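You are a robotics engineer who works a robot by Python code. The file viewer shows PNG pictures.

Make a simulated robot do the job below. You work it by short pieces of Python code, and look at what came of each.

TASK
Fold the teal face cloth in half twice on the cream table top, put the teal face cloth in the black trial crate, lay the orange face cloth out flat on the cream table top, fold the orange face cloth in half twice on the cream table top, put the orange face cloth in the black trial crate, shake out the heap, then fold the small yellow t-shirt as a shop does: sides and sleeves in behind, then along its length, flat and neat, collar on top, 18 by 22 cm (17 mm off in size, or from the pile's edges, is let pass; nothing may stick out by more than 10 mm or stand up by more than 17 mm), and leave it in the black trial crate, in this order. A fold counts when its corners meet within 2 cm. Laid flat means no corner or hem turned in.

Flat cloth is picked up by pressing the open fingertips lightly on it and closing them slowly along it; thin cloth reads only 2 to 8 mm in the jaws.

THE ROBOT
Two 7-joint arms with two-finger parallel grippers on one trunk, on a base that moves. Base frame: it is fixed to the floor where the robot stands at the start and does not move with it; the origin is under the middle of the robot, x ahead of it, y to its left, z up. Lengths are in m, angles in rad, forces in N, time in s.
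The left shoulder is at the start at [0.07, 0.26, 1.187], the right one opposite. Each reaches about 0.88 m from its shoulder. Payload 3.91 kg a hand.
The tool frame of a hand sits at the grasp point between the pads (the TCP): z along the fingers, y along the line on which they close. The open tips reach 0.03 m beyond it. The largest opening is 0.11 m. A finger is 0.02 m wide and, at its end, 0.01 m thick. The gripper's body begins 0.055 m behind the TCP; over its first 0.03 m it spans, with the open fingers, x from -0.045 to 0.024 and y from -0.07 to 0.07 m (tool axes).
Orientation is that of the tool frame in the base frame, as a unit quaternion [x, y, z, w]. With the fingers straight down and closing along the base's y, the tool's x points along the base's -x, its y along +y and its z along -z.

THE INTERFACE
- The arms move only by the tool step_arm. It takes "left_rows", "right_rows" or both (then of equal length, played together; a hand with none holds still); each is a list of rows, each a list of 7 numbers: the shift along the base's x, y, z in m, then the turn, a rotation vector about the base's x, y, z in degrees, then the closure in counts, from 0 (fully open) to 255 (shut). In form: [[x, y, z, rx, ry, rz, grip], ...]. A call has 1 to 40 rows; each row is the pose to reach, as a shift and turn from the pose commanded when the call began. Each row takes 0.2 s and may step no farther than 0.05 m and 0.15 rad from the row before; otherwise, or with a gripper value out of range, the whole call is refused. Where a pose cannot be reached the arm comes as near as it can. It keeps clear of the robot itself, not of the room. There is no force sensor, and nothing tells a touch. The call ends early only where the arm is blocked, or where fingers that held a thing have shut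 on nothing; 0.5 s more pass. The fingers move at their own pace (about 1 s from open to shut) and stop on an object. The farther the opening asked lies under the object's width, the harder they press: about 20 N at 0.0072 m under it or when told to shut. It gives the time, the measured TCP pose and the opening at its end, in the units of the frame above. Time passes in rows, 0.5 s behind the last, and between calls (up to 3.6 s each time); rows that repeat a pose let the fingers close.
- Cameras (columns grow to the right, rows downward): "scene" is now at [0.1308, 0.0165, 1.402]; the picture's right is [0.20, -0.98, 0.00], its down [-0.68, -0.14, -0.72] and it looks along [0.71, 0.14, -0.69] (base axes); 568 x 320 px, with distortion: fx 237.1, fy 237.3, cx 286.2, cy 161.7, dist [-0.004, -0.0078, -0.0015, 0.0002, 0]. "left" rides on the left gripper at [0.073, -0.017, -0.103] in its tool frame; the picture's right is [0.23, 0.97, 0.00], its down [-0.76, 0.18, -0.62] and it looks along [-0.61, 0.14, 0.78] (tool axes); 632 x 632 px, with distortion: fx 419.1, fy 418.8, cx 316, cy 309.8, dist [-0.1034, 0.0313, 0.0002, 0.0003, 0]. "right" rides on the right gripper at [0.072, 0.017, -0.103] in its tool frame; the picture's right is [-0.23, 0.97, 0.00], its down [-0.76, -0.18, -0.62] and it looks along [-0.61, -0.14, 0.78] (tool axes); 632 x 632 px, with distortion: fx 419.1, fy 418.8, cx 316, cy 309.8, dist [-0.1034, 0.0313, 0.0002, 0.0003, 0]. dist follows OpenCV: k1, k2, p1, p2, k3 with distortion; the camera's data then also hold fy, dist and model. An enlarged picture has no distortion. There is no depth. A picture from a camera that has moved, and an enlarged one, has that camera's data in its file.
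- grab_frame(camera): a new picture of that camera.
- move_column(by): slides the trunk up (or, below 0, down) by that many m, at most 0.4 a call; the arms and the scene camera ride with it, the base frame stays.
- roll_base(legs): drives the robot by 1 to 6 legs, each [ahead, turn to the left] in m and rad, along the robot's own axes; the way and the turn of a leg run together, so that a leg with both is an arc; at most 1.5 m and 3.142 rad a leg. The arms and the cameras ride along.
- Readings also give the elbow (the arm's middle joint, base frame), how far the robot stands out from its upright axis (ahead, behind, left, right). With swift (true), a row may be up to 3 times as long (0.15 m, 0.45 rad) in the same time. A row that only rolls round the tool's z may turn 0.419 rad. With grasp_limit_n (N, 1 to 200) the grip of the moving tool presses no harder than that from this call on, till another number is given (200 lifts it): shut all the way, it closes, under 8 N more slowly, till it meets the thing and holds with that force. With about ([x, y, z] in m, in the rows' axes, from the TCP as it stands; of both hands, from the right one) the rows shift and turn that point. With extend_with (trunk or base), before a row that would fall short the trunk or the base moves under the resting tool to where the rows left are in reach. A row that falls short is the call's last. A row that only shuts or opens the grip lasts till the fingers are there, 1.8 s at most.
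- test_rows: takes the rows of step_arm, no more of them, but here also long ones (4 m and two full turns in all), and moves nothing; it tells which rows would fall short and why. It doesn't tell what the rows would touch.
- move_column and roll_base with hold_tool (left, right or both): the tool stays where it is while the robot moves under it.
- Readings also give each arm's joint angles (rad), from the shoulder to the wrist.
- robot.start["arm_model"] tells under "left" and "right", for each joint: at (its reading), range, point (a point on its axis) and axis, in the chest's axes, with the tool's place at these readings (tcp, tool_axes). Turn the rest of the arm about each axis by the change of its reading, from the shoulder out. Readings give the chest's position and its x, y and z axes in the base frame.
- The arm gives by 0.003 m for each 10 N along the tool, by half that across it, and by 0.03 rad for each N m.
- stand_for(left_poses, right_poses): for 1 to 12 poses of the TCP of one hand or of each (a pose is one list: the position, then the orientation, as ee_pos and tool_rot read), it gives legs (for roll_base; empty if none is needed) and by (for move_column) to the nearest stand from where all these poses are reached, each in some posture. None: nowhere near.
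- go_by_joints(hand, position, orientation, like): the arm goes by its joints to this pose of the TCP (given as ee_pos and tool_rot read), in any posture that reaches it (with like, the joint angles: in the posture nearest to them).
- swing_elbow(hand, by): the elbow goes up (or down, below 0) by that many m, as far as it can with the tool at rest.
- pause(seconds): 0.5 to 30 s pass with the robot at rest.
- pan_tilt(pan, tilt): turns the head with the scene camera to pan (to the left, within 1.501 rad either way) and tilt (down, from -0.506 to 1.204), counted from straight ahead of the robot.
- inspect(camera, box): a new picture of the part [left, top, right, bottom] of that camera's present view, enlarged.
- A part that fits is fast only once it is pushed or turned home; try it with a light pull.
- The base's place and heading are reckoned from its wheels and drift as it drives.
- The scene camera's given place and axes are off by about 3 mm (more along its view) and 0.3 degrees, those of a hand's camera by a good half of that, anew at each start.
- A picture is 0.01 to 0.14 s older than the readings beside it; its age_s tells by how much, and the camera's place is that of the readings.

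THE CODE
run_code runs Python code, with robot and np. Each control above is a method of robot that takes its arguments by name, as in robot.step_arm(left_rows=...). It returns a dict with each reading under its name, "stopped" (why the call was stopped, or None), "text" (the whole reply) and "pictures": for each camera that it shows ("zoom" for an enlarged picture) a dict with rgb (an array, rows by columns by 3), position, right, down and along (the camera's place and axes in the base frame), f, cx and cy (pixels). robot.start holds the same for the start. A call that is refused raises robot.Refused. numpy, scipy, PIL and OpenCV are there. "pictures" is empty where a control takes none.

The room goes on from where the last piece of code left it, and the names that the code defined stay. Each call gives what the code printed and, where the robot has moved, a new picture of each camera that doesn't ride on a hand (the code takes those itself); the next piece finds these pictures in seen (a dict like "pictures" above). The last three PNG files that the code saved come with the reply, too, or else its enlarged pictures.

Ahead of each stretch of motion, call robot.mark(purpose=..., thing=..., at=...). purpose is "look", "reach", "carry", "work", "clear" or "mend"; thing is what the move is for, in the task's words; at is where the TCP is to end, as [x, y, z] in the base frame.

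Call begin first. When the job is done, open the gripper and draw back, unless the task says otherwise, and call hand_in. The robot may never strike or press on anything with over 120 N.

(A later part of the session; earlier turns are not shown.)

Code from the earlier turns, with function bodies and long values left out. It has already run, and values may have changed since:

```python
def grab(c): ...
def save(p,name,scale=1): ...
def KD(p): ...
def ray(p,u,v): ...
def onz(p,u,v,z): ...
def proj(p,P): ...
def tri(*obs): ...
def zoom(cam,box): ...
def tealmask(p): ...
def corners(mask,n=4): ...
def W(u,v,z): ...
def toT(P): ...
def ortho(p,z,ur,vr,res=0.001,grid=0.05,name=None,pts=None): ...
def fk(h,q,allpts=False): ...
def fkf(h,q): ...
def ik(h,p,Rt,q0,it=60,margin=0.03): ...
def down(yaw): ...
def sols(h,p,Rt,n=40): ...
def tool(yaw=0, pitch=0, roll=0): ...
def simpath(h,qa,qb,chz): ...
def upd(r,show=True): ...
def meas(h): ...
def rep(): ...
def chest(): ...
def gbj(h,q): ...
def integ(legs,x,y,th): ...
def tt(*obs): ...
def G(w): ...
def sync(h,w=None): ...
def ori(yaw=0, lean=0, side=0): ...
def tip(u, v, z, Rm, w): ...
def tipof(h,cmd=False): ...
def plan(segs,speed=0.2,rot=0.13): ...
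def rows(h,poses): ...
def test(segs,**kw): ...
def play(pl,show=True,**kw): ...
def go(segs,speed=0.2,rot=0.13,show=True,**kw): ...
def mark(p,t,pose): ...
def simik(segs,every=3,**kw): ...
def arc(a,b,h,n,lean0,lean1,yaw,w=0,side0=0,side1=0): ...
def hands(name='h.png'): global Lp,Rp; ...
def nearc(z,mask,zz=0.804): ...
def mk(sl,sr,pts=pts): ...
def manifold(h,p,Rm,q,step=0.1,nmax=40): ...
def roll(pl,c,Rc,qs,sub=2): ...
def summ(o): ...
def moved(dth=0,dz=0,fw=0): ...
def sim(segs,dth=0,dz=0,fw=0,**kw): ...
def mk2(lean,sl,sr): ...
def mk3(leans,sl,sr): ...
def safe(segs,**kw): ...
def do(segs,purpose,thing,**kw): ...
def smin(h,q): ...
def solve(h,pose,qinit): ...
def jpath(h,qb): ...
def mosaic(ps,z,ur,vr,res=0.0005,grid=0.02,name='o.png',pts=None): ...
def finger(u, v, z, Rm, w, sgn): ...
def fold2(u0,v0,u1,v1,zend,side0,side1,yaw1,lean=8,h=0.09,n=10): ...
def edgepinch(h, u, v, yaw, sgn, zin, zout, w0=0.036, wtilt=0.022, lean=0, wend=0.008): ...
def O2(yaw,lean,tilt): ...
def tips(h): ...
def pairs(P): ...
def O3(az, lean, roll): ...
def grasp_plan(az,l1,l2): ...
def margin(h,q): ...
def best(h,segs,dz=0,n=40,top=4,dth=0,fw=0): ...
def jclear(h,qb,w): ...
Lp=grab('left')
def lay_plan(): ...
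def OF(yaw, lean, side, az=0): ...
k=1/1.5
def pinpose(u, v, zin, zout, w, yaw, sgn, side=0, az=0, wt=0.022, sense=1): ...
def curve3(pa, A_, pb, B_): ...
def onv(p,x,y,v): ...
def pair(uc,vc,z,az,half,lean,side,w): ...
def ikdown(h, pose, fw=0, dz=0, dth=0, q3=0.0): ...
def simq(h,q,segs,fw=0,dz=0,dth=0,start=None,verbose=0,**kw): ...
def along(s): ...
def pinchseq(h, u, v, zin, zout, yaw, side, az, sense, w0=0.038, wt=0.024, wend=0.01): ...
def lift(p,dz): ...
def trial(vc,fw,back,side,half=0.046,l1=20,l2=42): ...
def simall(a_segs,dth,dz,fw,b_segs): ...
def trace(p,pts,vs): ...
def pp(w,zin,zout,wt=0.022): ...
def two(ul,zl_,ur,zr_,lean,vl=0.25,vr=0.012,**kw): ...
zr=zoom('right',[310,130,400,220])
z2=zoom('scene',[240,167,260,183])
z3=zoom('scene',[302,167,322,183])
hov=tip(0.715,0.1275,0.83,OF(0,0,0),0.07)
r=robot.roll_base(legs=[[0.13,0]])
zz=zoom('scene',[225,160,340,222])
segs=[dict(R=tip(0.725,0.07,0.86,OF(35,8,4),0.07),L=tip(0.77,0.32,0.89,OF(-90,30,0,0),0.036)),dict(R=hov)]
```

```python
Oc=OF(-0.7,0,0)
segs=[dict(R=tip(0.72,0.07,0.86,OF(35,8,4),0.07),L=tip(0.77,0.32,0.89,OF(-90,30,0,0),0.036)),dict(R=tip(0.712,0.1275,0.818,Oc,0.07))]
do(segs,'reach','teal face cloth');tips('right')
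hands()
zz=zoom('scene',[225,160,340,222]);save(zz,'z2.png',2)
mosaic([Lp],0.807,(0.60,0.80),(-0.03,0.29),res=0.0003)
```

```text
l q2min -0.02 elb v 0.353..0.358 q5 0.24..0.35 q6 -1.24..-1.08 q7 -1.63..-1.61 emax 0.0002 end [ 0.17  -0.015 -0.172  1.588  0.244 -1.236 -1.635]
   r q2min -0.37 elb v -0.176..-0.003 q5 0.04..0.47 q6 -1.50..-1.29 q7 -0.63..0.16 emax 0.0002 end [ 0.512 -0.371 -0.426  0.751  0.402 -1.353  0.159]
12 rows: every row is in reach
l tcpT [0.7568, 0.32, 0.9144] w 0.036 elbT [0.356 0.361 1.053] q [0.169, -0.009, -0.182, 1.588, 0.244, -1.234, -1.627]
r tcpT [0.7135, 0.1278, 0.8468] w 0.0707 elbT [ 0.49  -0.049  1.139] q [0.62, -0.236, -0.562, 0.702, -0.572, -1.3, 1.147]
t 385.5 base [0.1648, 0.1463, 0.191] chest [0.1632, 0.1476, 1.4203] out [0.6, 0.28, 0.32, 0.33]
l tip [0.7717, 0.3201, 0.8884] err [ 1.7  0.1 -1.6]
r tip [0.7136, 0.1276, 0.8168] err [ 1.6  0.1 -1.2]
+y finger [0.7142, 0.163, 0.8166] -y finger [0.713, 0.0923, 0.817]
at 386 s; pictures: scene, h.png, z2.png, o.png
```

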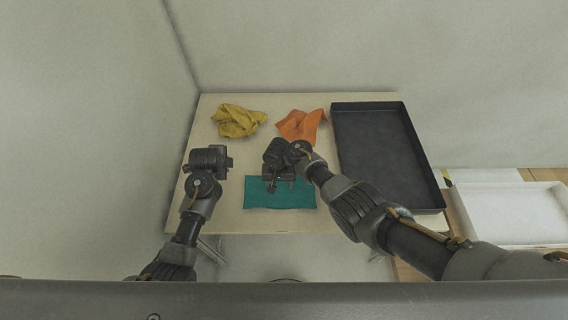

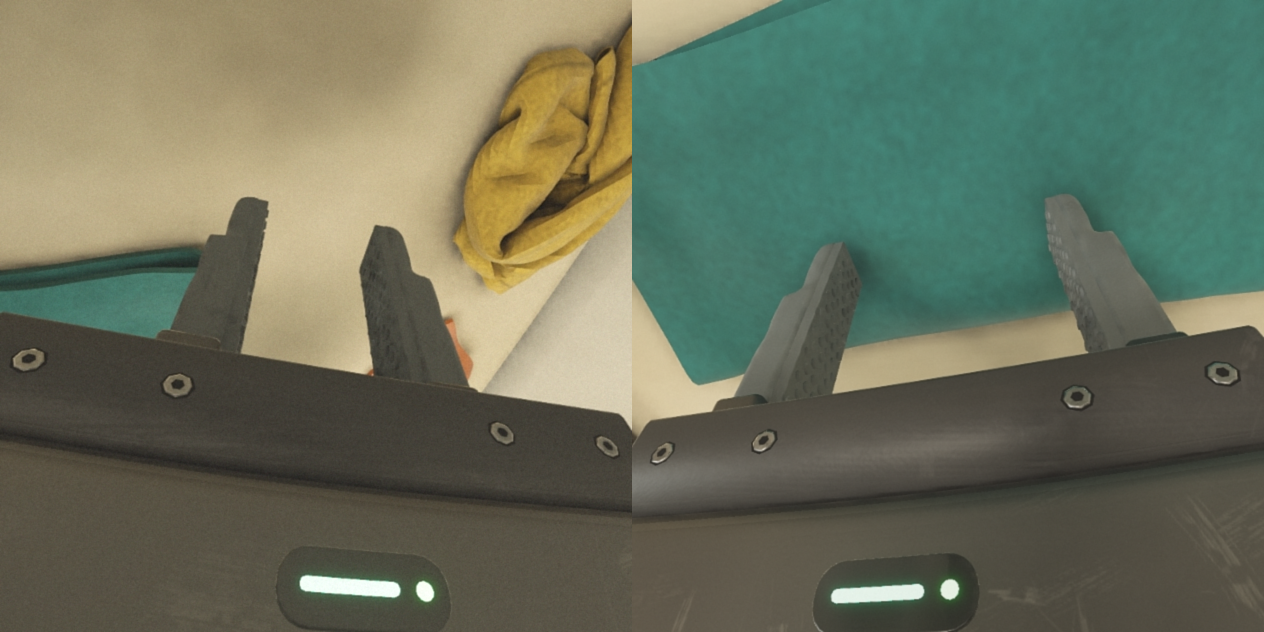

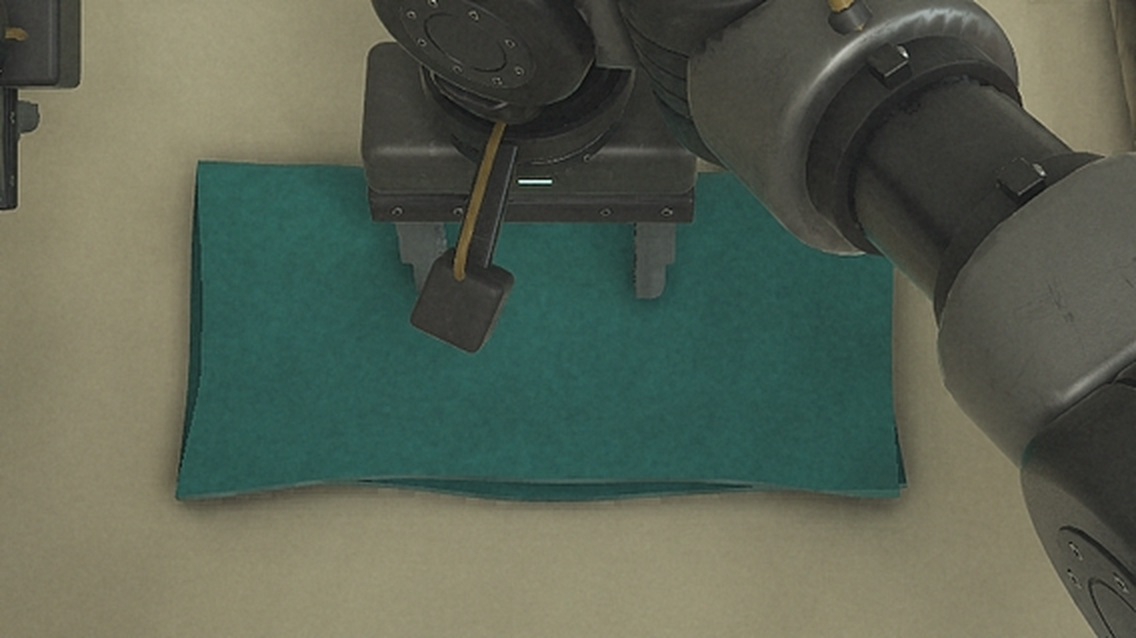

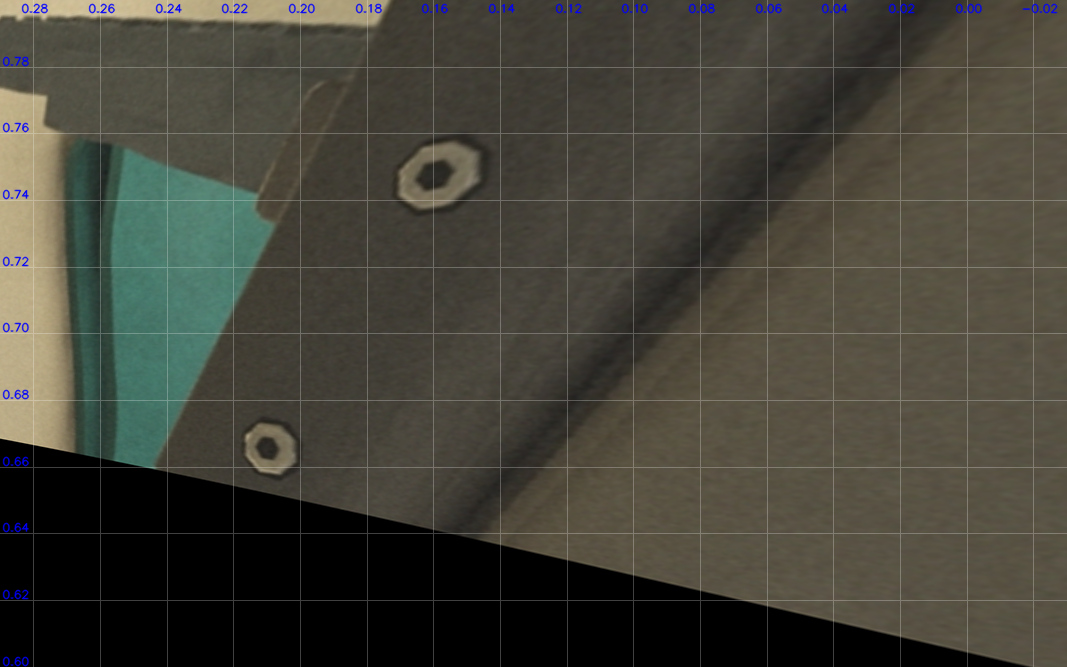

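```python
f_=toT(onz(zz,637/2,297/2,0.817));l_=toT(onz(zz,176/2,498/2,0.807));r_=toT(onz(zz,903/2,494/2,0.807));print(f_,l_,r_)
vc=(l_[1]+r_[1])/2+(0.0923-f_[1]);print('centre in hand frame',vc)
sync('right');sync('left')
vp=vc-0.0025
segs=[dict(R=tip(0.712,vp,0.8055,Oc,0.07),v=0.04,n=2),dict(R=tip(0.712,vp,0.8055,Oc,0.07),n=1),dict(R=tip(0.712,vp,0.8057,Oc,0.014),n=9),dict(R=tip(0.712,vp,0.806,Oc,0),n=2)]
do(segs,'reach','teal face cloth')
hands()
zz=zoom('scene',[225,160,340,222]);save(zz,'z2.png',2)
```

```text
[0.702 0.092 0.817] [0.628 0.262 0.807] [ 0.626 -0.004  0.807]
centre in hand frame 0.129343834177514
   r q2min -0.24 elb v -0.047..-0.046 q5 -0.56..-0.54 q6 -1.28..-1.25 q7 1.12..1.14 emax 0.0003 end [ 0.63  -0.24  -0.58   0.645 -0.545 -1.252  1.124]
14 rows: every row is in reach
l tcpT [0.7564, 0.3198, 0.9147] w 0.036 elbT [0.356 0.361 1.053] q [0.169, -0.009, -0.182, 1.588, 0.244, -1.234, -1.627]
r tcpT [0.7134, 0.1266, 0.8383] w 0.0118 elbT [ 0.493 -0.047  1.142] q [0.628, -0.237, -0.564, 0.653, -0.555, -1.255, 1.115]
t 390.6 base [0.1648, 0.1463, 0.191] chest [0.1629, 0.147, 1.4203] out [0.6, 0.28, 0.32, 0.33]
r tip [0.7133, 0.1269, 0.8083] err [1.3 0.  2.3]
at 391 s; pictures: scene, h.png, z2.png
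```

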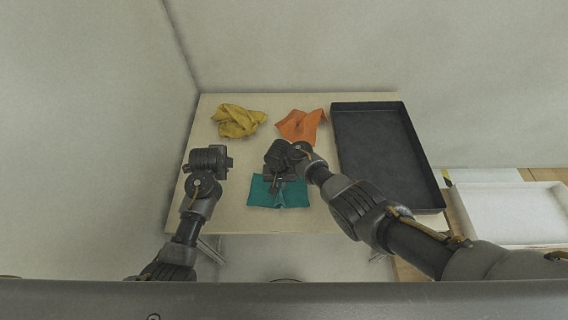

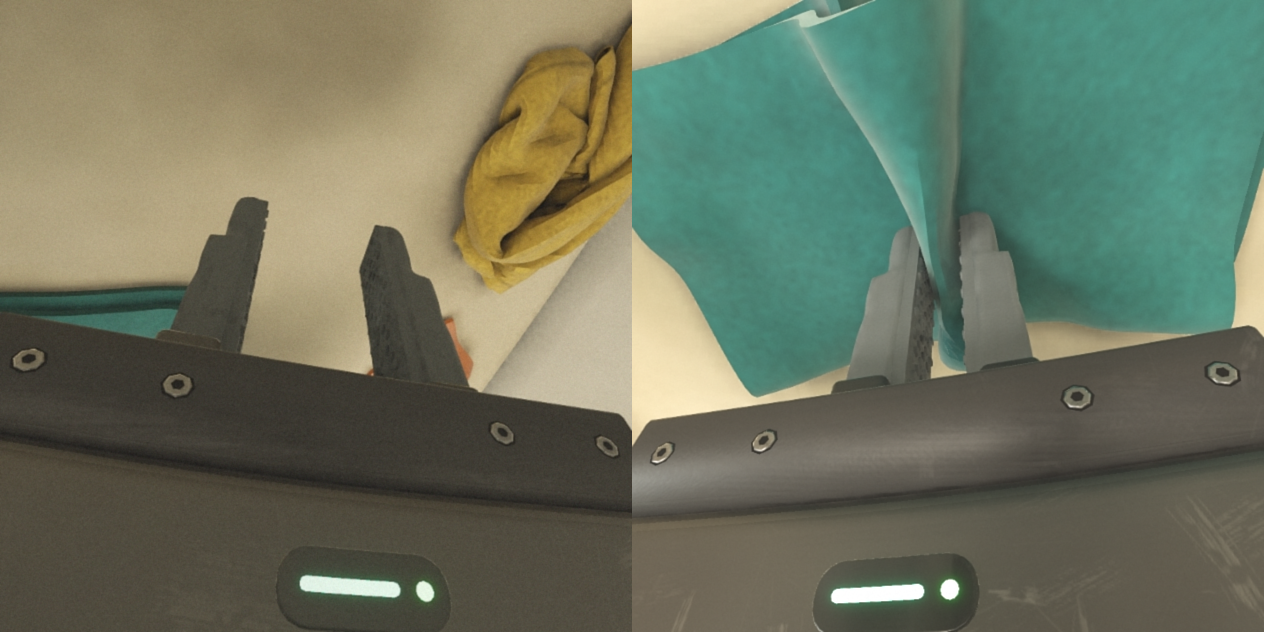

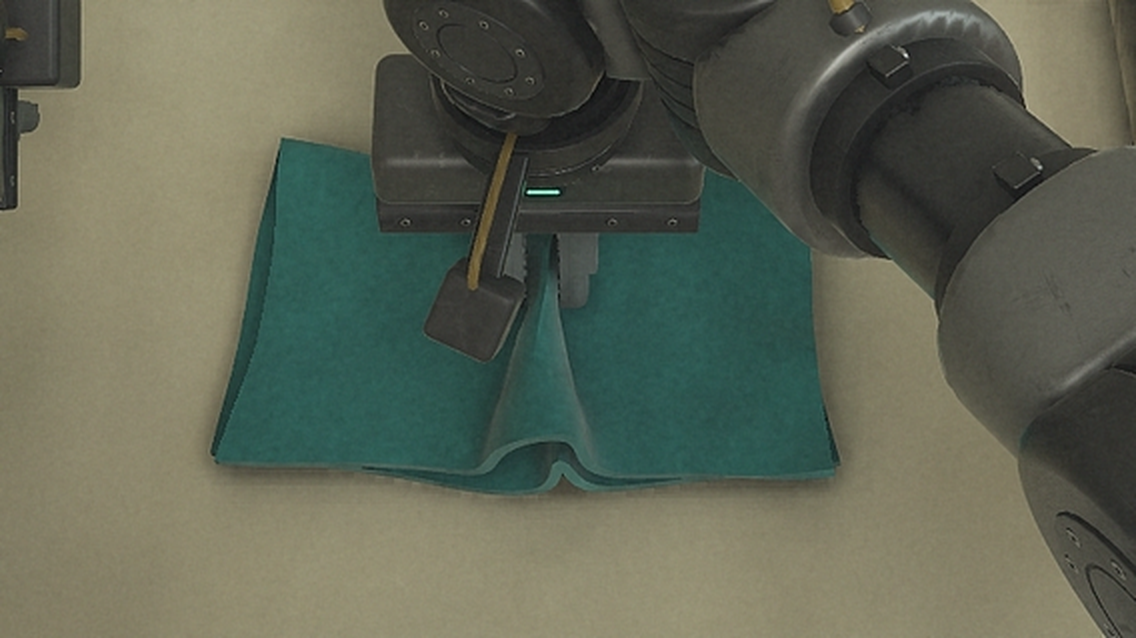

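```python
segs=[dict(R=tip(0.714,0.12,0.87,OF(0,4,0),0),v=0.14),dict(R=tip(0.75,0.085,0.94,OF(25,24,0),0)),dict(R=tip(0.81,0.07,0.955,OF(90,55,0),0))]
do(segs,'work','teal face cloth')
hands()
zz=zoom('scene',[245,110,345,200]);save(zz,'z2.png',2)
```

```text
r q2min -0.22 elb v -0.183..-0.056 q5 -0.92..-0.45 q6 -1.54..-1.21 q7 0.89..1.22 emax 0.0001 end [ 1.193  0.116 -2.04   1.465 -0.448 -1.214  0.889]
18 rows: every row is in reach
l tcpT [0.7568, 0.3197, 0.9144] w 0.036 elbT [0.356 0.361 1.052] q [0.169, -0.007, -0.183, 1.592, 0.246, -1.237, -1.627]
r tcpT [0.7858, 0.069, 0.9718] w 0.0099 elbT [ 0.602 -0.175  1.264] q [1.183, 0.127, -2.018, 1.471, -0.443, -1.215, 0.859]
t 394.7 base [0.1648, 0.1463, 0.191] chest [0.1635, 0.1471, 1.4195] out [0.63, 0.28, 0.32, 0.36]
r tip [0.8103, 0.069, 0.9544] err [ 0.3 -1.  -0.6]
at 396 s; pictures: scene, h.png, z2.png
```

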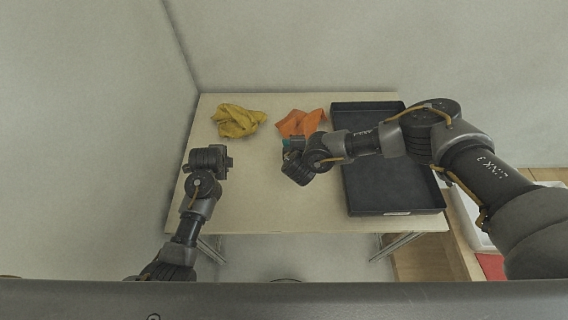

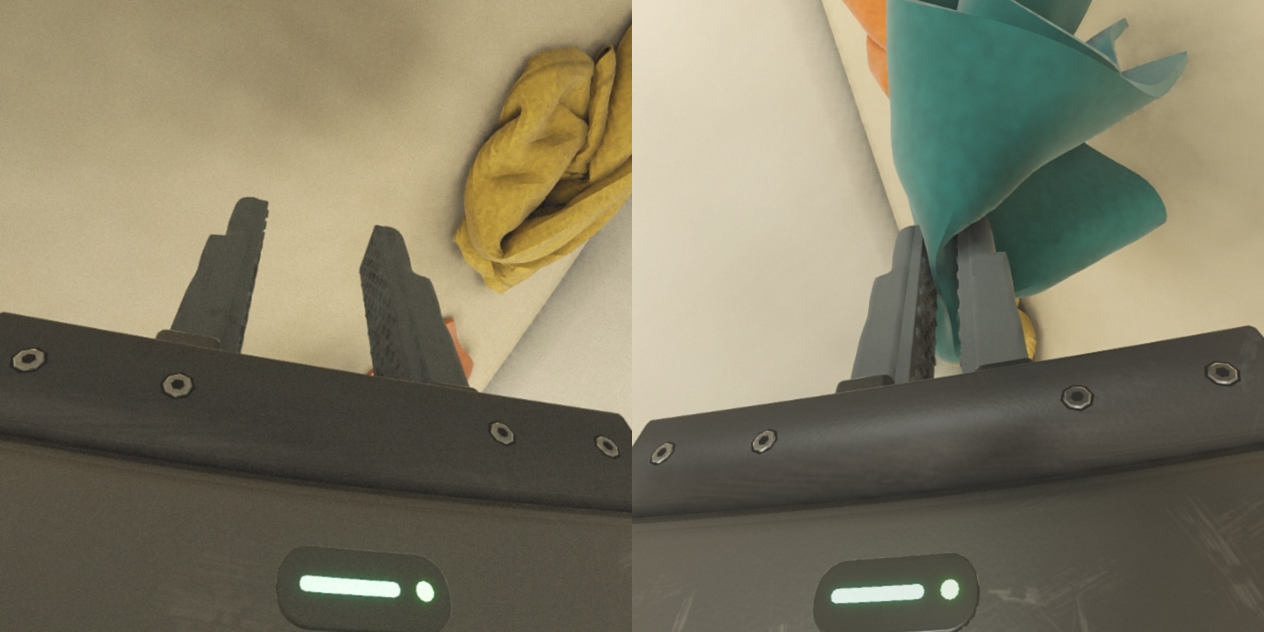

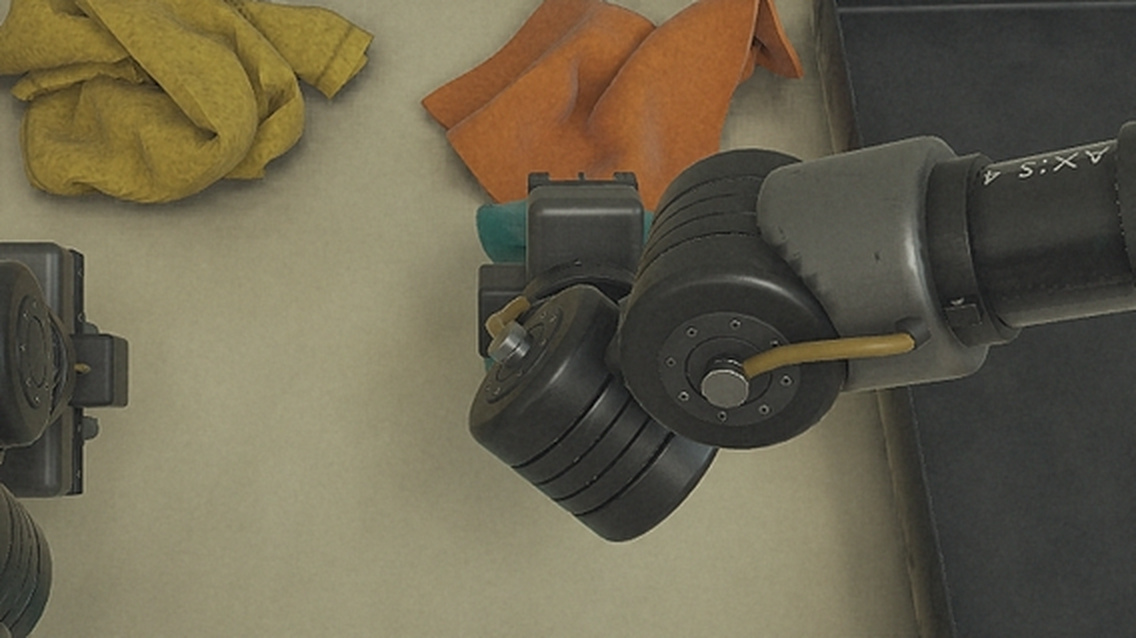

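```python
zr=zoom('right',[220,0,600,380]);save(zr,'z1.png',1.5)
print(toT(zr['position']))
```

```text
[ 0.693 -0.003  1.018]
at 397 s; pictures: z1.png
```

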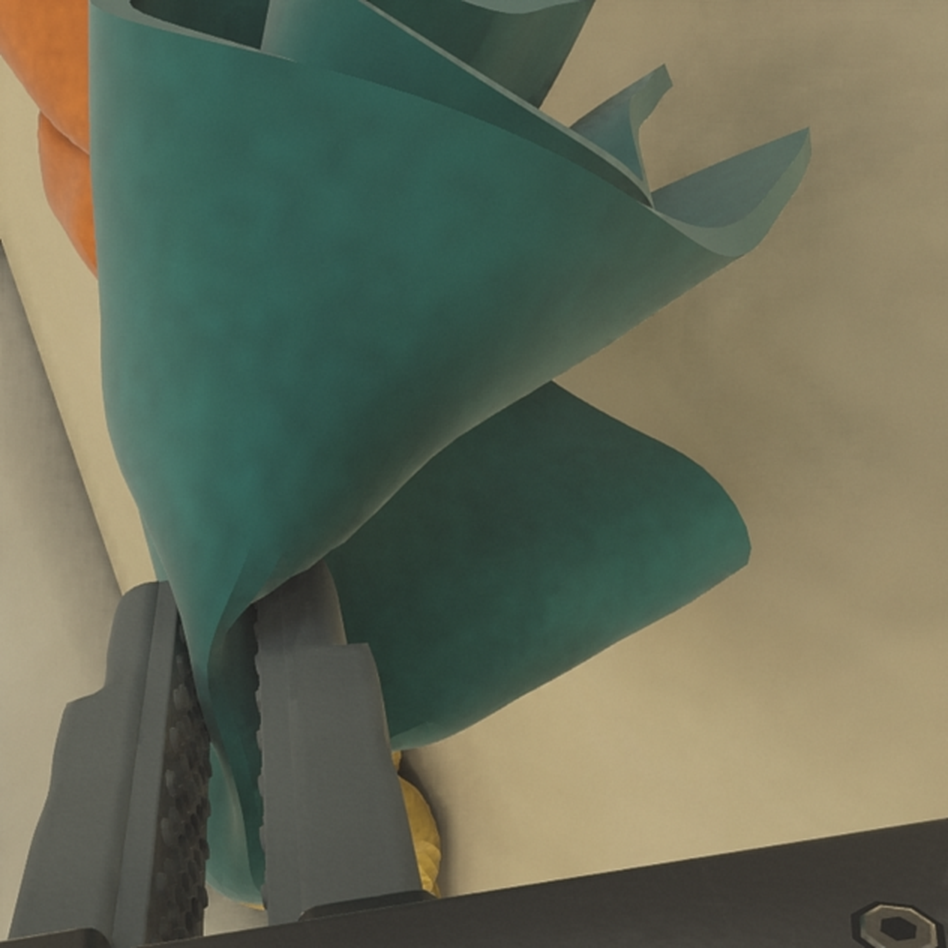

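```python
segs=[dict(R=tip(0.80,0.05,0.985,OF(10,72,0,10),0),rot=0.12)]
do(segs,'work','teal face cloth')
hands()
zz=zoom('scene',[255,105,355,195]);save(zz,'z2.png',2)
```

```text
r q2min 0.13 elb v -0.196..-0.181 q5 -0.33..1.05 q6 -1.25..-1.21 q7 0.92..1.35 emax 0.0001 end [ 1.172  0.132 -2.536  1.51   1.055 -1.226  1.255]
12 rows: every row is in reach
l tcpT [0.7569, 0.3197, 0.9144] w 0.036 elbT [0.356 0.361 1.052] q [0.169, -0.009, -0.183, 1.592, 0.246, -1.237, -1.627]
r tcpT [0.773, 0.0442, 0.9942] w 0.0099 elbT [ 0.582 -0.203  1.232] q [1.11, 0.183, -2.424, 1.506, 1.082, -1.148, 1.114]
t 399.5 base [0.1648, 0.1463, 0.191] chest [0.1636, 0.1472, 1.4195] out [0.62, 0.28, 0.32, 0.39]
r tip [0.801, 0.0494, 0.9849] err [ 1.  -0.6 -0.1]
at 401 s; pictures: scene, h.png, z2.png
```

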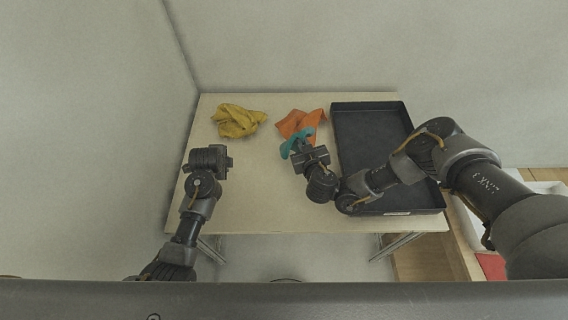

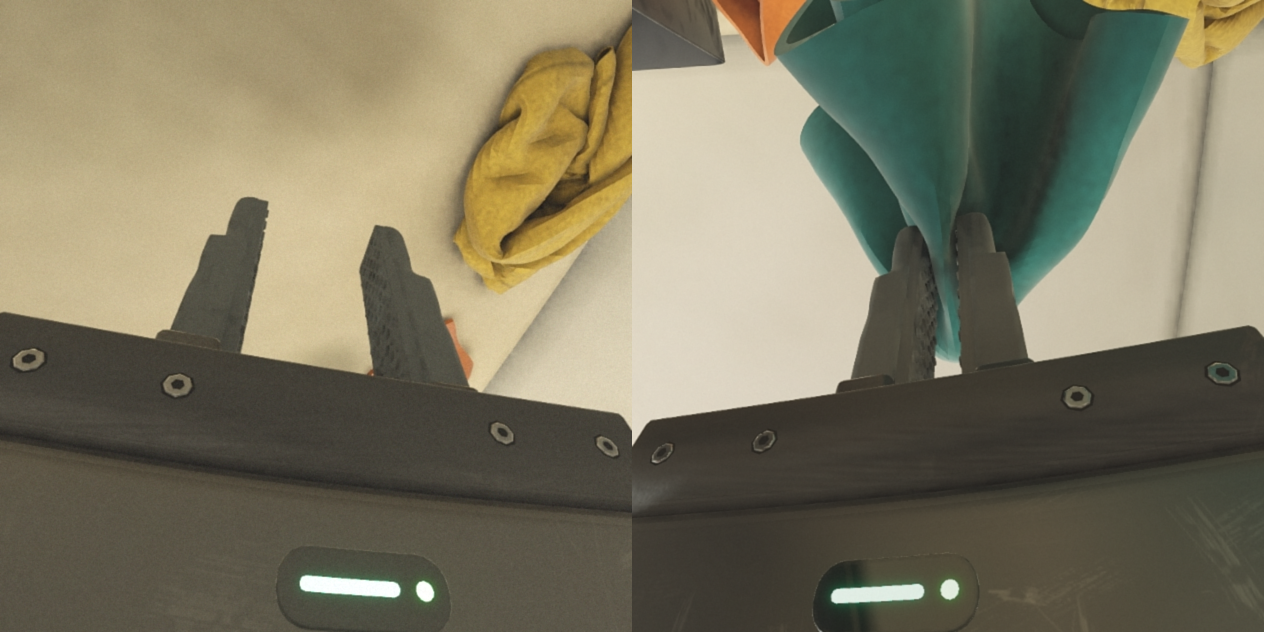

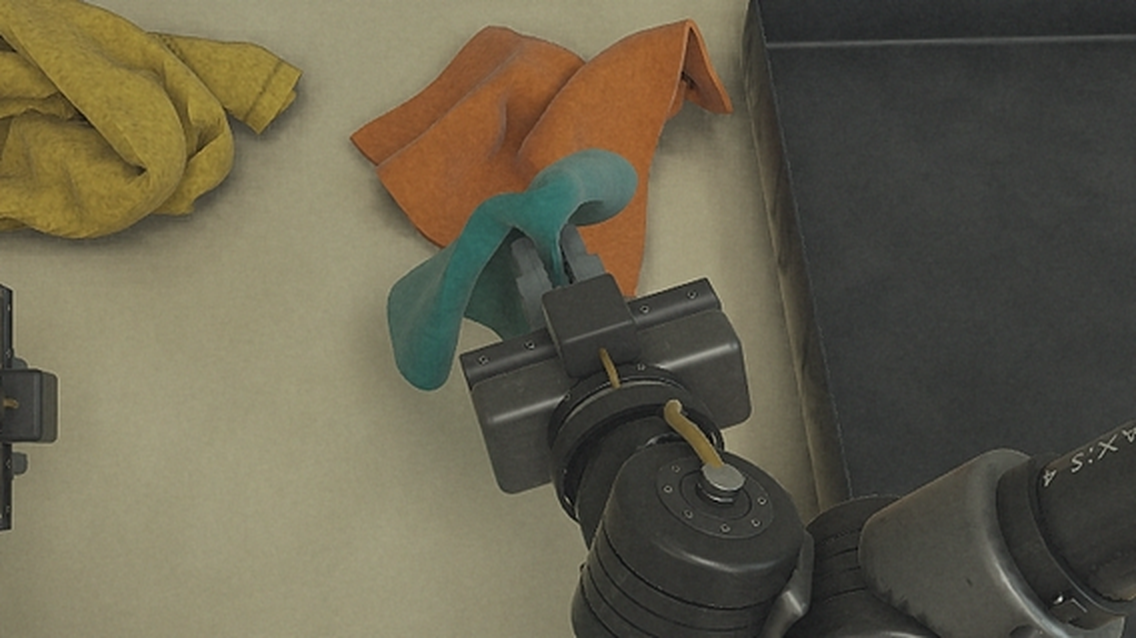

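```python
import inspect as _i
print(rep())
S=grab('scene'); save(S,'s.png',2)
hands()
```

```text
l tcpT [0.7569, 0.3197, 0.9144] w 0.036 elbT [0.356 0.361 1.052] q [0.169, -0.009, -0.183, 1.592, 0.246, -1.237, -1.627]
r tcpT [0.773, 0.0442, 0.9942] w 0.0099 elbT [ 0.582 -0.203  1.232] q [1.11, 0.183, -2.424, 1.506, 1.082, -1.148, 1.114]
t 399.5 base [0.1648, 0.1463, 0.191] chest [0.1636, 0.1472, 1.4195] out [0.62, 0.28, 0.32, 0.39]
None
at 402 s; pictures: s.png, h.png
```

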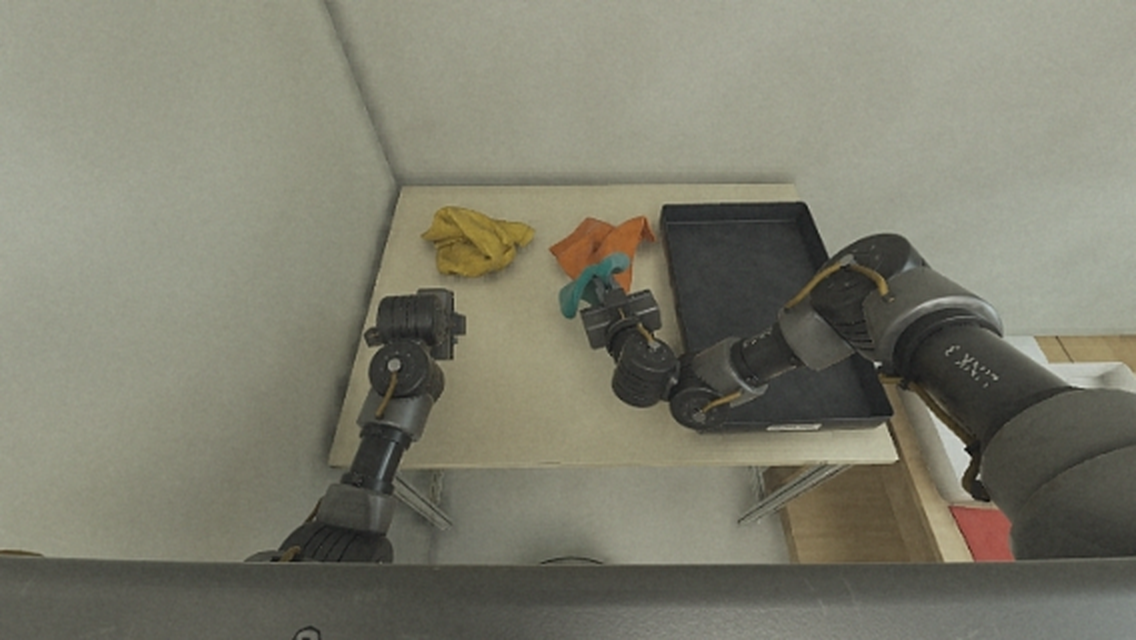

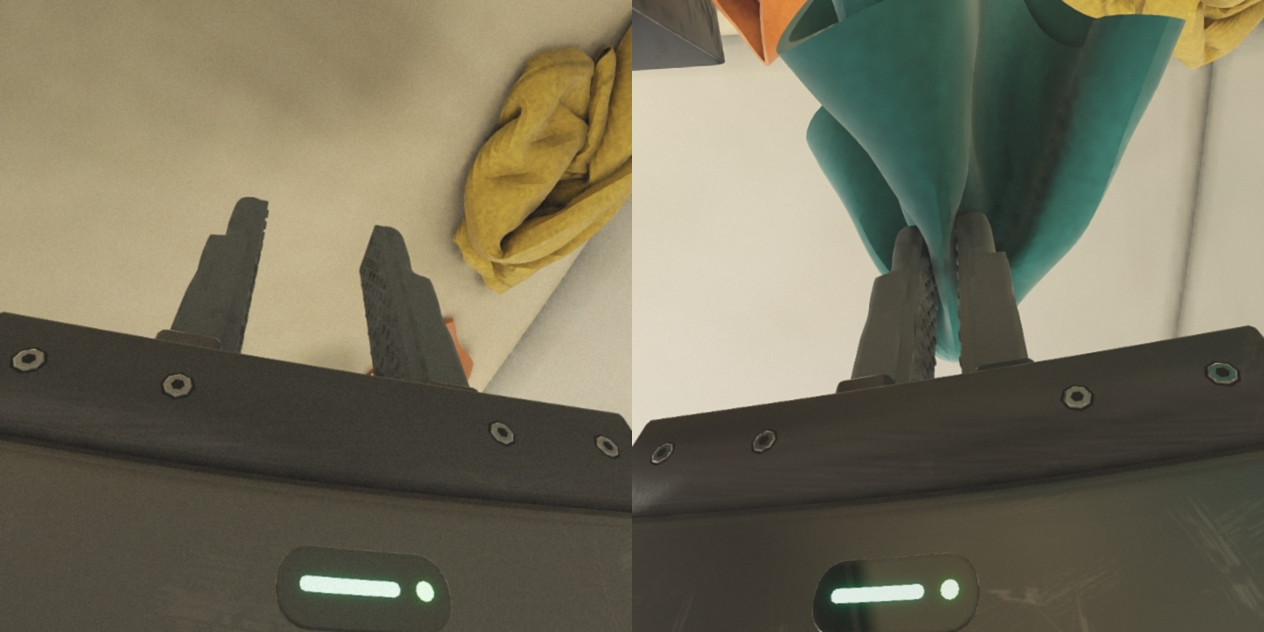

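```python
segs=[dict(R=tip(0.72,0.11,0.975,OF(45,25,0),0)),dict(R=tip(0.66,0.1375,0.955,OF(90,0,0),0)),dict(R=tip(0.65,0.1375,0.8058,OF(90,0,0),0),v=0.1)]
print(safe(segs))
```

```text
   r q2min -0.37 elb v -0.252..-0.006 q5 -1.17..0.85 q6 -1.96..-1.18 q7 -0.58..1.19 emax 0.0003 end [ 0.412 -0.206 -0.59   1.001 -0.525 -1.437 -0.444]
23 rows: right hand would fall short: row 16, 17, 18, 19, 20, 21, 22, 23 (row 16: the arm would meet the robot's body; short by 0.019 m and 0.0 rad; another posture of the arm reaches the last pose; with extend_with the robot looks for a place from which the rows are in reach)
False
at 402 s; pictures: scene
```

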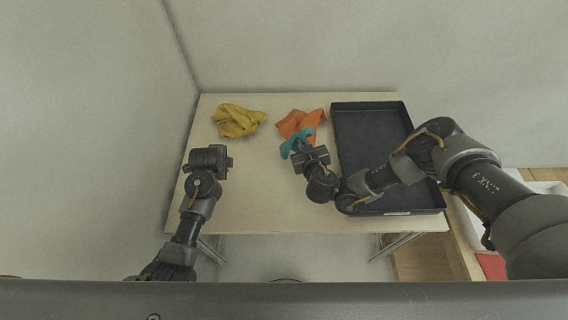

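```python
np.set_printoptions(precision=3,suppress=True)
for fw in (-0.08,-0.14,-0.2,-0.26):
    print('fw',fw)
    print(' lay',ikdown('right',tip(0.65,0.1375,0.8058,OF(90,0,0),0),fw))
    for lean in (60,72):
        p=pair(0.55,0.12,0.805,0,0.045,lean,10,0.04)
        print(' grip',lean,ikdown('right',p['R'],fw),ikdown('left',p['L'],fw))
    p=pair(0.60,0.12,1.08,0,0.045,65,10,0.04)
    print(' top',ikdown('right',p['R'],fw),ikdown('left',p['L'],fw))
```

```text
fw -0.08
 lay (array([ 0.685, -0.308, -0.527,  0.49 , -0.327, -1.206, -0.683]), array([ 0.424, -0.022,  1.161]))
 grip 60 (array([-0.242, -0.13 , -0.477,  1.376,  0.309, -0.115, -1.596]), array([ 0.114, -0.085,  1.051])) (array([-0.275, -0.128, -0.393,  1.419,  0.25 , -0.117, -1.615]), array([0.108, 0.312, 1.052]))
 grip 72 (array([-0.217, -0.128, -0.497,  1.196,  0.33 ,  0.236, -1.563]), array([ 0.123, -0.085,  1.049])) (array([-0.256, -0.134, -0.38 ,  1.245,  0.232,  0.24 , -1.617]), array([0.115, 0.31 , 1.051]))
 top (array([-0.061, -0.116, -0.808,  2.143,  0.938, -0.799, -2.118]), array([ 0.176, -0.083,  1.046])) (array([-0.123, -0.128, -0.698,  2.193,  0.834, -0.813, -2.119]), array([0.16 , 0.303, 1.047]))
fw -0.14
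 lay (None, None)
 grip 60 (array([-0.083, -0.12 , -0.503,  1.253,  0.321, -0.155, -1.511]), array([ 0.113, -0.088,  1.045])) (array([-0.115, -0.109, -0.429,  1.301,  0.275, -0.159, -1.532]), array([0.107, 0.318, 1.044]))
 grip 72 (array([-0.062, -0.129, -0.523,  1.069,  0.357,  0.2  , -1.482]), array([ 0.121, -0.084,  1.045])) (array([-0.1  , -0.121, -0.426,  1.124,  0.285,  0.2  , -1.53 ]), array([0.113, 0.314, 1.045]))
 top (array([ 0.081, -0.099, -0.729,  2.   ,  0.801, -0.863, -1.936]), array([ 0.17 , -0.091,  1.048])) (array([ 0.021, -0.122, -0.611,  2.048,  0.707, -0.867, -1.962]), array([0.155, 0.308, 1.047]))
fw -0.2
 lay (None, None)
 grip 60 (array([ 0.087, -0.115, -0.537,  1.084,  0.32 , -0.163, -1.405]), array([ 0.116, -0.089,  1.049])) (array([ 0.05 , -0.104, -0.452,  1.139,  0.274, -0.167, -1.447]), array([0.109, 0.319, 1.047]))
 grip 72 (array([ 0.116, -0.134, -0.585,  0.875,  0.403,  0.194, -1.352]), array([ 0.126, -0.081,  1.052])) (array([ 0.069, -0.124, -0.462,  0.948,  0.316,  0.196, -1.436]), array([0.116, 0.312, 1.049]))
 top (array([ 0.193, -0.116, -0.614,  1.84 ,  0.596, -0.873, -1.77 ]), array([ 0.154, -0.087,  1.058])) (array([ 0.163, -0.104, -0.547,  1.885,  0.559, -0.885, -1.78 ]), array([0.149, 0.317, 1.054]))
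fw -0.26
 lay (None, None)
 grip 60 (array([ 0.277, -0.126, -0.588,  0.843,  0.308, -0.127, -1.269]), array([ 0.124, -0.084,  1.068])) (array([ 0.231, -0.117, -0.468,  0.912,  0.256, -0.129, -1.355]), array([0.115, 0.314, 1.062]))
 grip 72 (array([ 0.347, -0.178, -0.715,  0.515,  0.483,  0.246, -1.108]), array([ 0.145, -0.061,  1.081])) (array([ 0.289, -0.135, -0.6  ,  0.645,  0.411,  0.231, -1.217]), array([0.133, 0.304, 1.07 ]))
 top (array([ 0.323, -0.123, -0.532,  1.654,  0.426, -0.845, -1.616]), array([ 0.141, -0.086,  1.074])) (array([ 0.305, -0.088, -0.497,  1.699,  0.405, -0.863, -1.603]), array([0.141, 0.324, 1.069]))
at 402 s; pictures: none, as the robot has not moved
```

```python
for vv in (0.11,0.085):
  for zt,ln in ((0.955,0),(0.94,8),(0.93,15)):
    segs=[dict(R=tip(0.73,0.06,0.97,OF(50,35,0),0)),dict(R=tip(0.67,vv,zt,OF(90,ln,0),0)),dict(R=tip(0.65,vv,0.8058,OF(90,0,0),0),v=0.1)]
    print(vv,zt,ln,safe(segs))
```

```text
r q2min -0.37 elb v -0.266..-0.009 q5 -1.19..0.89 q6 -1.98..-1.18 q7 -0.58..1.14 emax 0.0020 end [ 0.389 -0.161 -0.537  1.065 -0.632 -1.458 -0.4  ]
23 rows: right hand would fall short: row 18, 19, 20, 21, 22, 23 (row 18: the arm would meet the robot's body; short by 0.019 m and 0.0 rad; another posture of the arm reaches the last pose; with extend_with the robot looks for a place from which the rows are in reach)
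0.11 0.955 0 False
   r q2min -0.37 elb v -0.266..-0.010 q5 -1.24..0.89 q6 -1.92..-1.18 q7 -0.17..1.14 emax 0.0003 end [ 0.488 -0.134 -0.62   0.967 -0.949 -1.352 -0.036]
21 rows: right hand would fall short: row 16, 17, 18, 19, 20, 21 (row 16: the arm would meet the robot's body; short by 0.007 m and 0.0 rad; another posture of the arm reaches the last pose; with extend_with the robot looks for a place from which the rows are in reach)
0.11 0.94 8 False
   r q2min -0.25 elb v -0.266..-0.048 q5 -1.28..0.89 q6 -1.79..-1.18 q7 0.03..1.14 emax 0.0002 end [ 0.512 -0.128 -0.653  0.946 -0.998 -1.319  0.034]
20 rows: right hand would fall short: row 17, 18, 19, 20 (row 17: the arm would meet the robot's body; short by 0.018 m and 0.035 rad; another posture of the arm reaches the last pose; with extend_with the robot looks for a place from which the rows are in reach)
0.11 0.93 15 False
   r q2min -0.37 elb v -0.266..-0.012 q5 -1.20..0.89 q6 -1.98..-1.18 q7 -0.60..1.14 emax 0.0089 end [ 0.367 -0.126 -0.482  1.116 -0.714 -1.476 -0.379]
23 rows: right hand would fall short: row 19, 20, 21, 22, 23 (row 19: the arm would meet the robot's body; short by 0.019 m and 0.0 rad; another posture of the arm reaches the last pose; with extend_with the robot looks for a place from which the rows are in reach)
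0.085 0.955 0 False
   r q2min -0.37 elb v -0.266..-0.013 q5 -1.25..0.89 q6 -1.95..-1.18 q7 -0.25..1.14 emax 0.0003 end [ 0.451 -0.1   -0.551  1.033 -0.987 -1.388 -0.064]
21 rows: right hand would fall short: row 18, 19, 20, 21 (row 18: the arm would meet the robot's body; short by 0.019 m and 0.017 rad; another posture of the arm reaches the last pose; with extend_with the robot looks for a place from which the rows are in reach)
0.085 0.94 8 False
   r q2min -0.25 elb v -0.266..-0.049 q5 -1.30..0.89 q6 -1.81..-1.18 q7 -0.03..1.14 emax 0.0002 end [ 0.474 -0.092 -0.583  1.013 -1.039 -1.357  0.008]
20 rows: every row is in reach
0.085 0.93 15 True
at 402 s; pictures: scene
```

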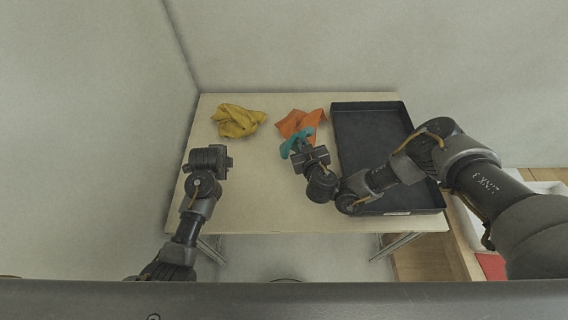

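```python
s1=[dict(R=tip(0.735,0.06,0.98,OF(50,40,0),0)),dict(R=tip(0.675,0.085,0.95,OF(90,18,0),0))]
s2=[dict(R=tip(0.65,0.085,0.8058,OF(90,0,0),0),v=0.1)]
if safe(s1+s2):
    robot.mark(purpose='mend',thing='teal face cloth',at=list(map(float,s1[-1]['R'][0])))
    go(s1,speed=0.15)
    hands(); Z=zoom('scene',[200,130,380,260])
    save(Z,'z.png',1.0)
```

```text
r q2min -0.19 elb v -0.261..-0.071 q5 -0.98..0.92 q6 -1.79..-1.19 q7 -0.24..1.11 emax 0.0003 end [ 0.403 -0.115 -0.502  1.079 -0.852 -1.443 -0.23 ]
22 rows: every row is in reach
l tcpT [0.7568, 0.32, 0.9144] w 0.036 elbT [0.356 0.361 1.053] q [0.169, -0.009, -0.182, 1.588, 0.244, -1.234, -1.627]
r tcpT [0.6662, 0.0847, 0.979] w 0.0096 elbT [ 0.387 -0.103  1.067] q [0.283, -0.084, -0.569, 1.712, -0.459, -1.754, -0.565]
t 405.7 base [0.1648, 0.1463, 0.191] chest [0.1632, 0.1475, 1.4205] out [0.6, 0.28, 0.32, 0.32]
r tip [0.6752, 0.0847, 0.9504] err [ 0.2 -0.3  0.4]
at 407 s; pictures: scene, h.png, z.png
```

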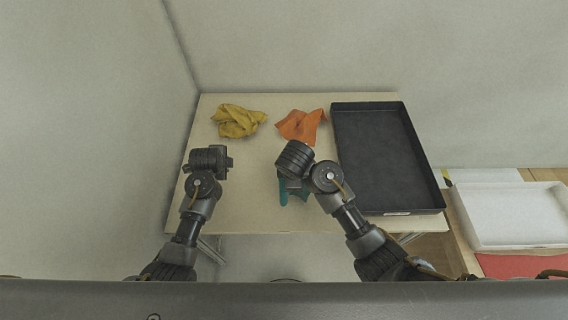

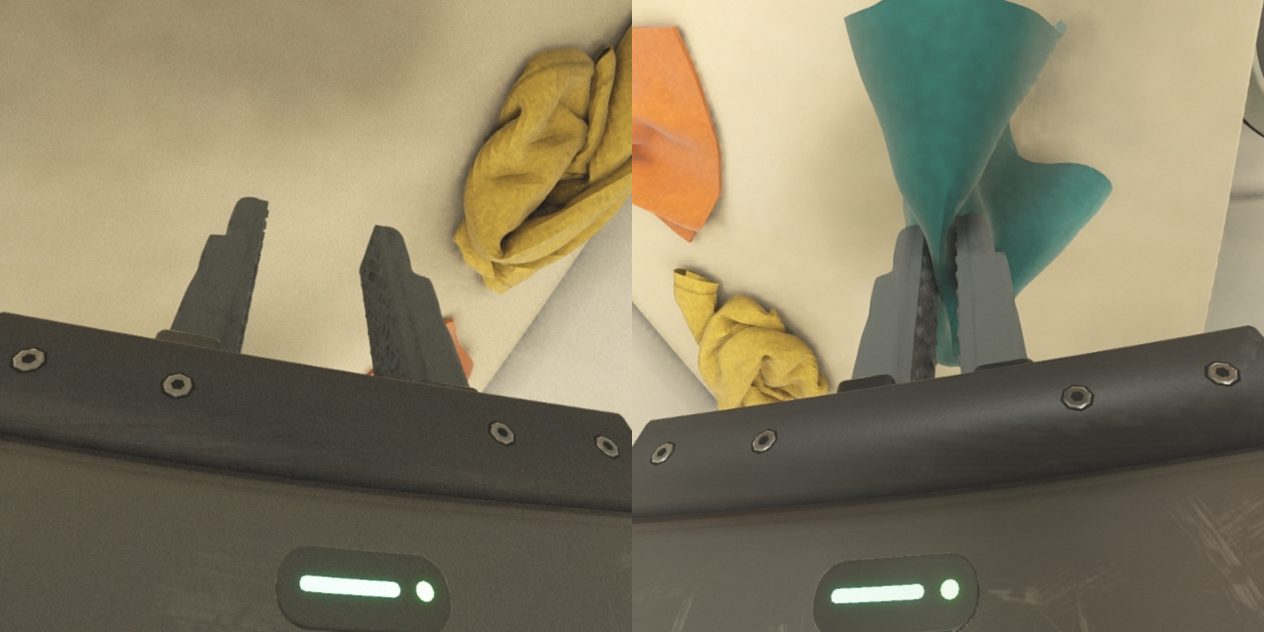

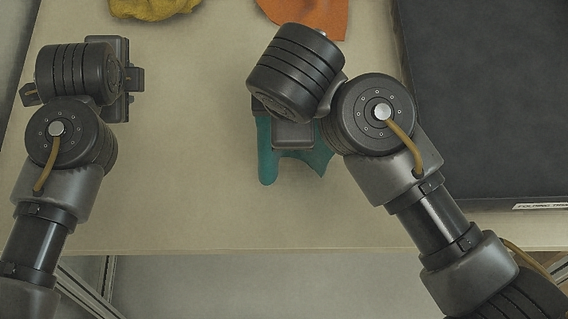

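```python
s=[dict(L=tip(0.60,0.22,0.865,OF(-90,35,0),0.04))]
if safe(s):
    robot.mark(purpose='reach',thing='teal face cloth',at=list(map(float,s[-1]['L'][0])))
    go(s)
    hands()
```

```text
l q2min 0.02 elb v 0.368..0.402 q5 0.32..1.06 q6 -1.22..-1.05 q7 -1.74..-1.59 emax 0.0002 end [-0.073  0.127 -0.897  1.837  1.057 -1.046 -1.737]
6 rows: every row is in reach
l tcpT [0.5834, 0.2205, 0.8896] w 0.0391 elbT [0.251 0.39  1.041] q [-0.084, 0.115, -0.873, 1.843, 1.045, -1.047, -1.752]
r tcpT [0.6668, 0.0846, 0.9784] w 0.0096 elbT [ 0.387 -0.103  1.067] q [0.283, -0.084, -0.569, 1.714, -0.459, -1.754, -0.564]
t 409.1 base [0.1648, 0.1463, 0.191] chest [0.1639, 0.1478, 1.4199] out [0.52, 0.28, 0.35, 0.32]
l tip [0.6005, 0.2204, 0.8649] err [ 0.5  0.4 -0.1]
at 410 s; pictures: scene, h.png
```

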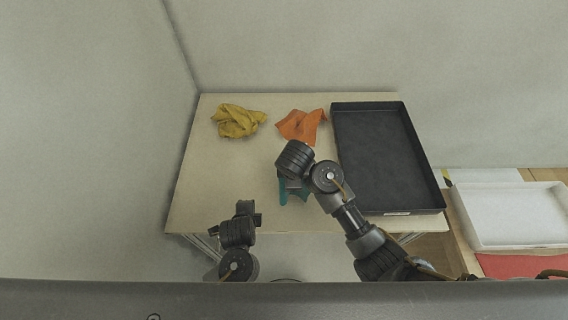

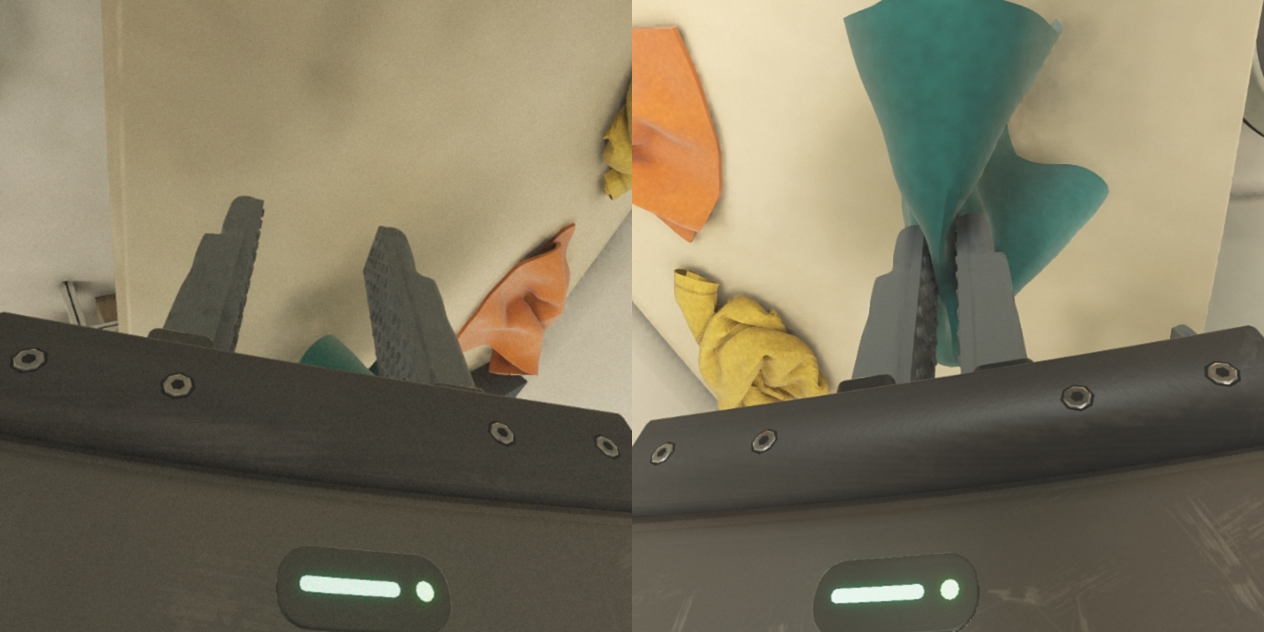

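```python
def campx(h,pose,P):
    p,Rm=pose[0],pose[1]
    s=1 if h=='left' else -1
    c=p+Rm@np.array([0.073,-0.017*s,-0.103]);rt=Rm@np.array([0.23*s,0.97,0]);dn=Rm@np.array([-0.76,0.18*s,-0.62]);al=Rm@np.array([-0.61,0.14*s,0.78])
    out=[]
    for q in np.atleast_2d(P):
        d=W(*q)-c;out.append([316+419*(d@rt)/(d@al),310+419*(d@dn)/(d@al)])
    return np.array(out).round(0)
pts=[(0.675,0.085,0.95),(0.675,0.085,0.82),(0.76,0.085,0.81),(0.58,0.085,0.81)]
for az,ln,uu,vv in ((-25,65,0.56,0.22),(-40,65,0.58,0.22),(-50,65,0.58,0.24),(-40,70,0.55,0.2)):
    ps=tip(uu,vv,0.85,OF(-90,ln,0,az),0.04);print(az,ln,campx('left',ps,pts).tolist());sim([dict(L=ps)])
```

```text
-25 65 [[508.0, 305.0], [345.0, 234.0], [378.0, 163.0], [271.0, 323.0]]
   l q2min 0.19 elb v 0.420..0.516 q5 0.54..0.86 q6 -0.92..-0.17 q7 -1.60..-1.31 emax 0.0001 end [-0.217  0.459 -0.982  1.715  0.536 -0.17  -1.314]
-40 65 [[532.0, 270.0], [356.0, 197.0], [393.0, 103.0], [282.0, 303.0]]
   l q2min 0.21 elb v 0.426..0.554 q5 0.19..0.79 q6 -0.95..-0.09 q7 -1.57..-1.23 emax 0.0001 end [-0.117  0.568 -0.917  1.691  0.189 -0.095 -1.232]
-50 65 [[544.0, 239.0], [371.0, 170.0], [408.0, 65.0], [303.0, 279.0]]
   l q2min 0.22 elb v 0.430..0.583 q5 -0.03..0.76 q6 -0.97..0.03 q7 -1.55..-1.16 emax 0.0002 end [-0.064  0.655 -0.872  1.657 -0.029  0.028 -1.199]
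-40 70 [[538.0, 206.0], [355.0, 141.0], [386.0, 44.0], [285.0, 253.0]]
   l q2min 0.20 elb v 0.421..0.543 q5 0.31..0.83 q6 -0.94..0.03 q7 -1.59..-1.27 emax 0.0001 end [-0.155  0.538 -0.997  1.653  0.313  0.033 -1.277]
at 410 s; pictures: none, as the robot has not moved
```

```python
s1=[dict(R=tip(0.745,0.085,0.94,OF(90,20,0),0)),dict(R=tip(0.735,0.085,0.915,OF(90,18,0),0),v=0.1),dict(R=tip(0.70,0.085,0.875,OF(90,12,0),0),v=0.1)]
s2=[dict(R=tip(0.65,0.085,0.8058,OF(90,0,0),0),v=0.1)]
if safe(s1+s2):
    robot.mark(purpose='mend',thing='teal face cloth',at=list(map(float,s2[-1]['R'][0])))
    go(s1,speed=0.15)
    hands(); Z=zoom('scene',[240,140,360,240])
    save(Z,'z.png',1.5)
```

```text
r q2min -0.14 elb v -0.109..-0.084 q5 -0.47..-0.44 q6 -1.67..-1.51 q7 -0.62..-0.54 emax 0.0003 end [ 0.321 -0.14  -0.481  1.165 -0.468 -1.507 -0.618]
12 rows: every row is in reach
l tcpT [0.5831, 0.2201, 0.8899] w 0.0391 elbT [0.252 0.39  1.041] q [-0.084, 0.115, -0.873, 1.843, 1.047, -1.049, -1.754]
r tcpT [0.694, 0.0846, 0.9038] w 0.0093 elbT [ 0.414 -0.103  1.078] q [0.361, -0.089, -0.562, 1.374, -0.449, -1.55, -0.569]
t 412.0 base [0.1648, 0.1463, 0.191] chest [0.1633, 0.1472, 1.42] out [0.55, 0.28, 0.35, 0.32]
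r tip [0.7002, 0.0846, 0.8744] err [ 0.2 -0.4 -0.6]
at 412 s; pictures: scene, h.png, z.png
```

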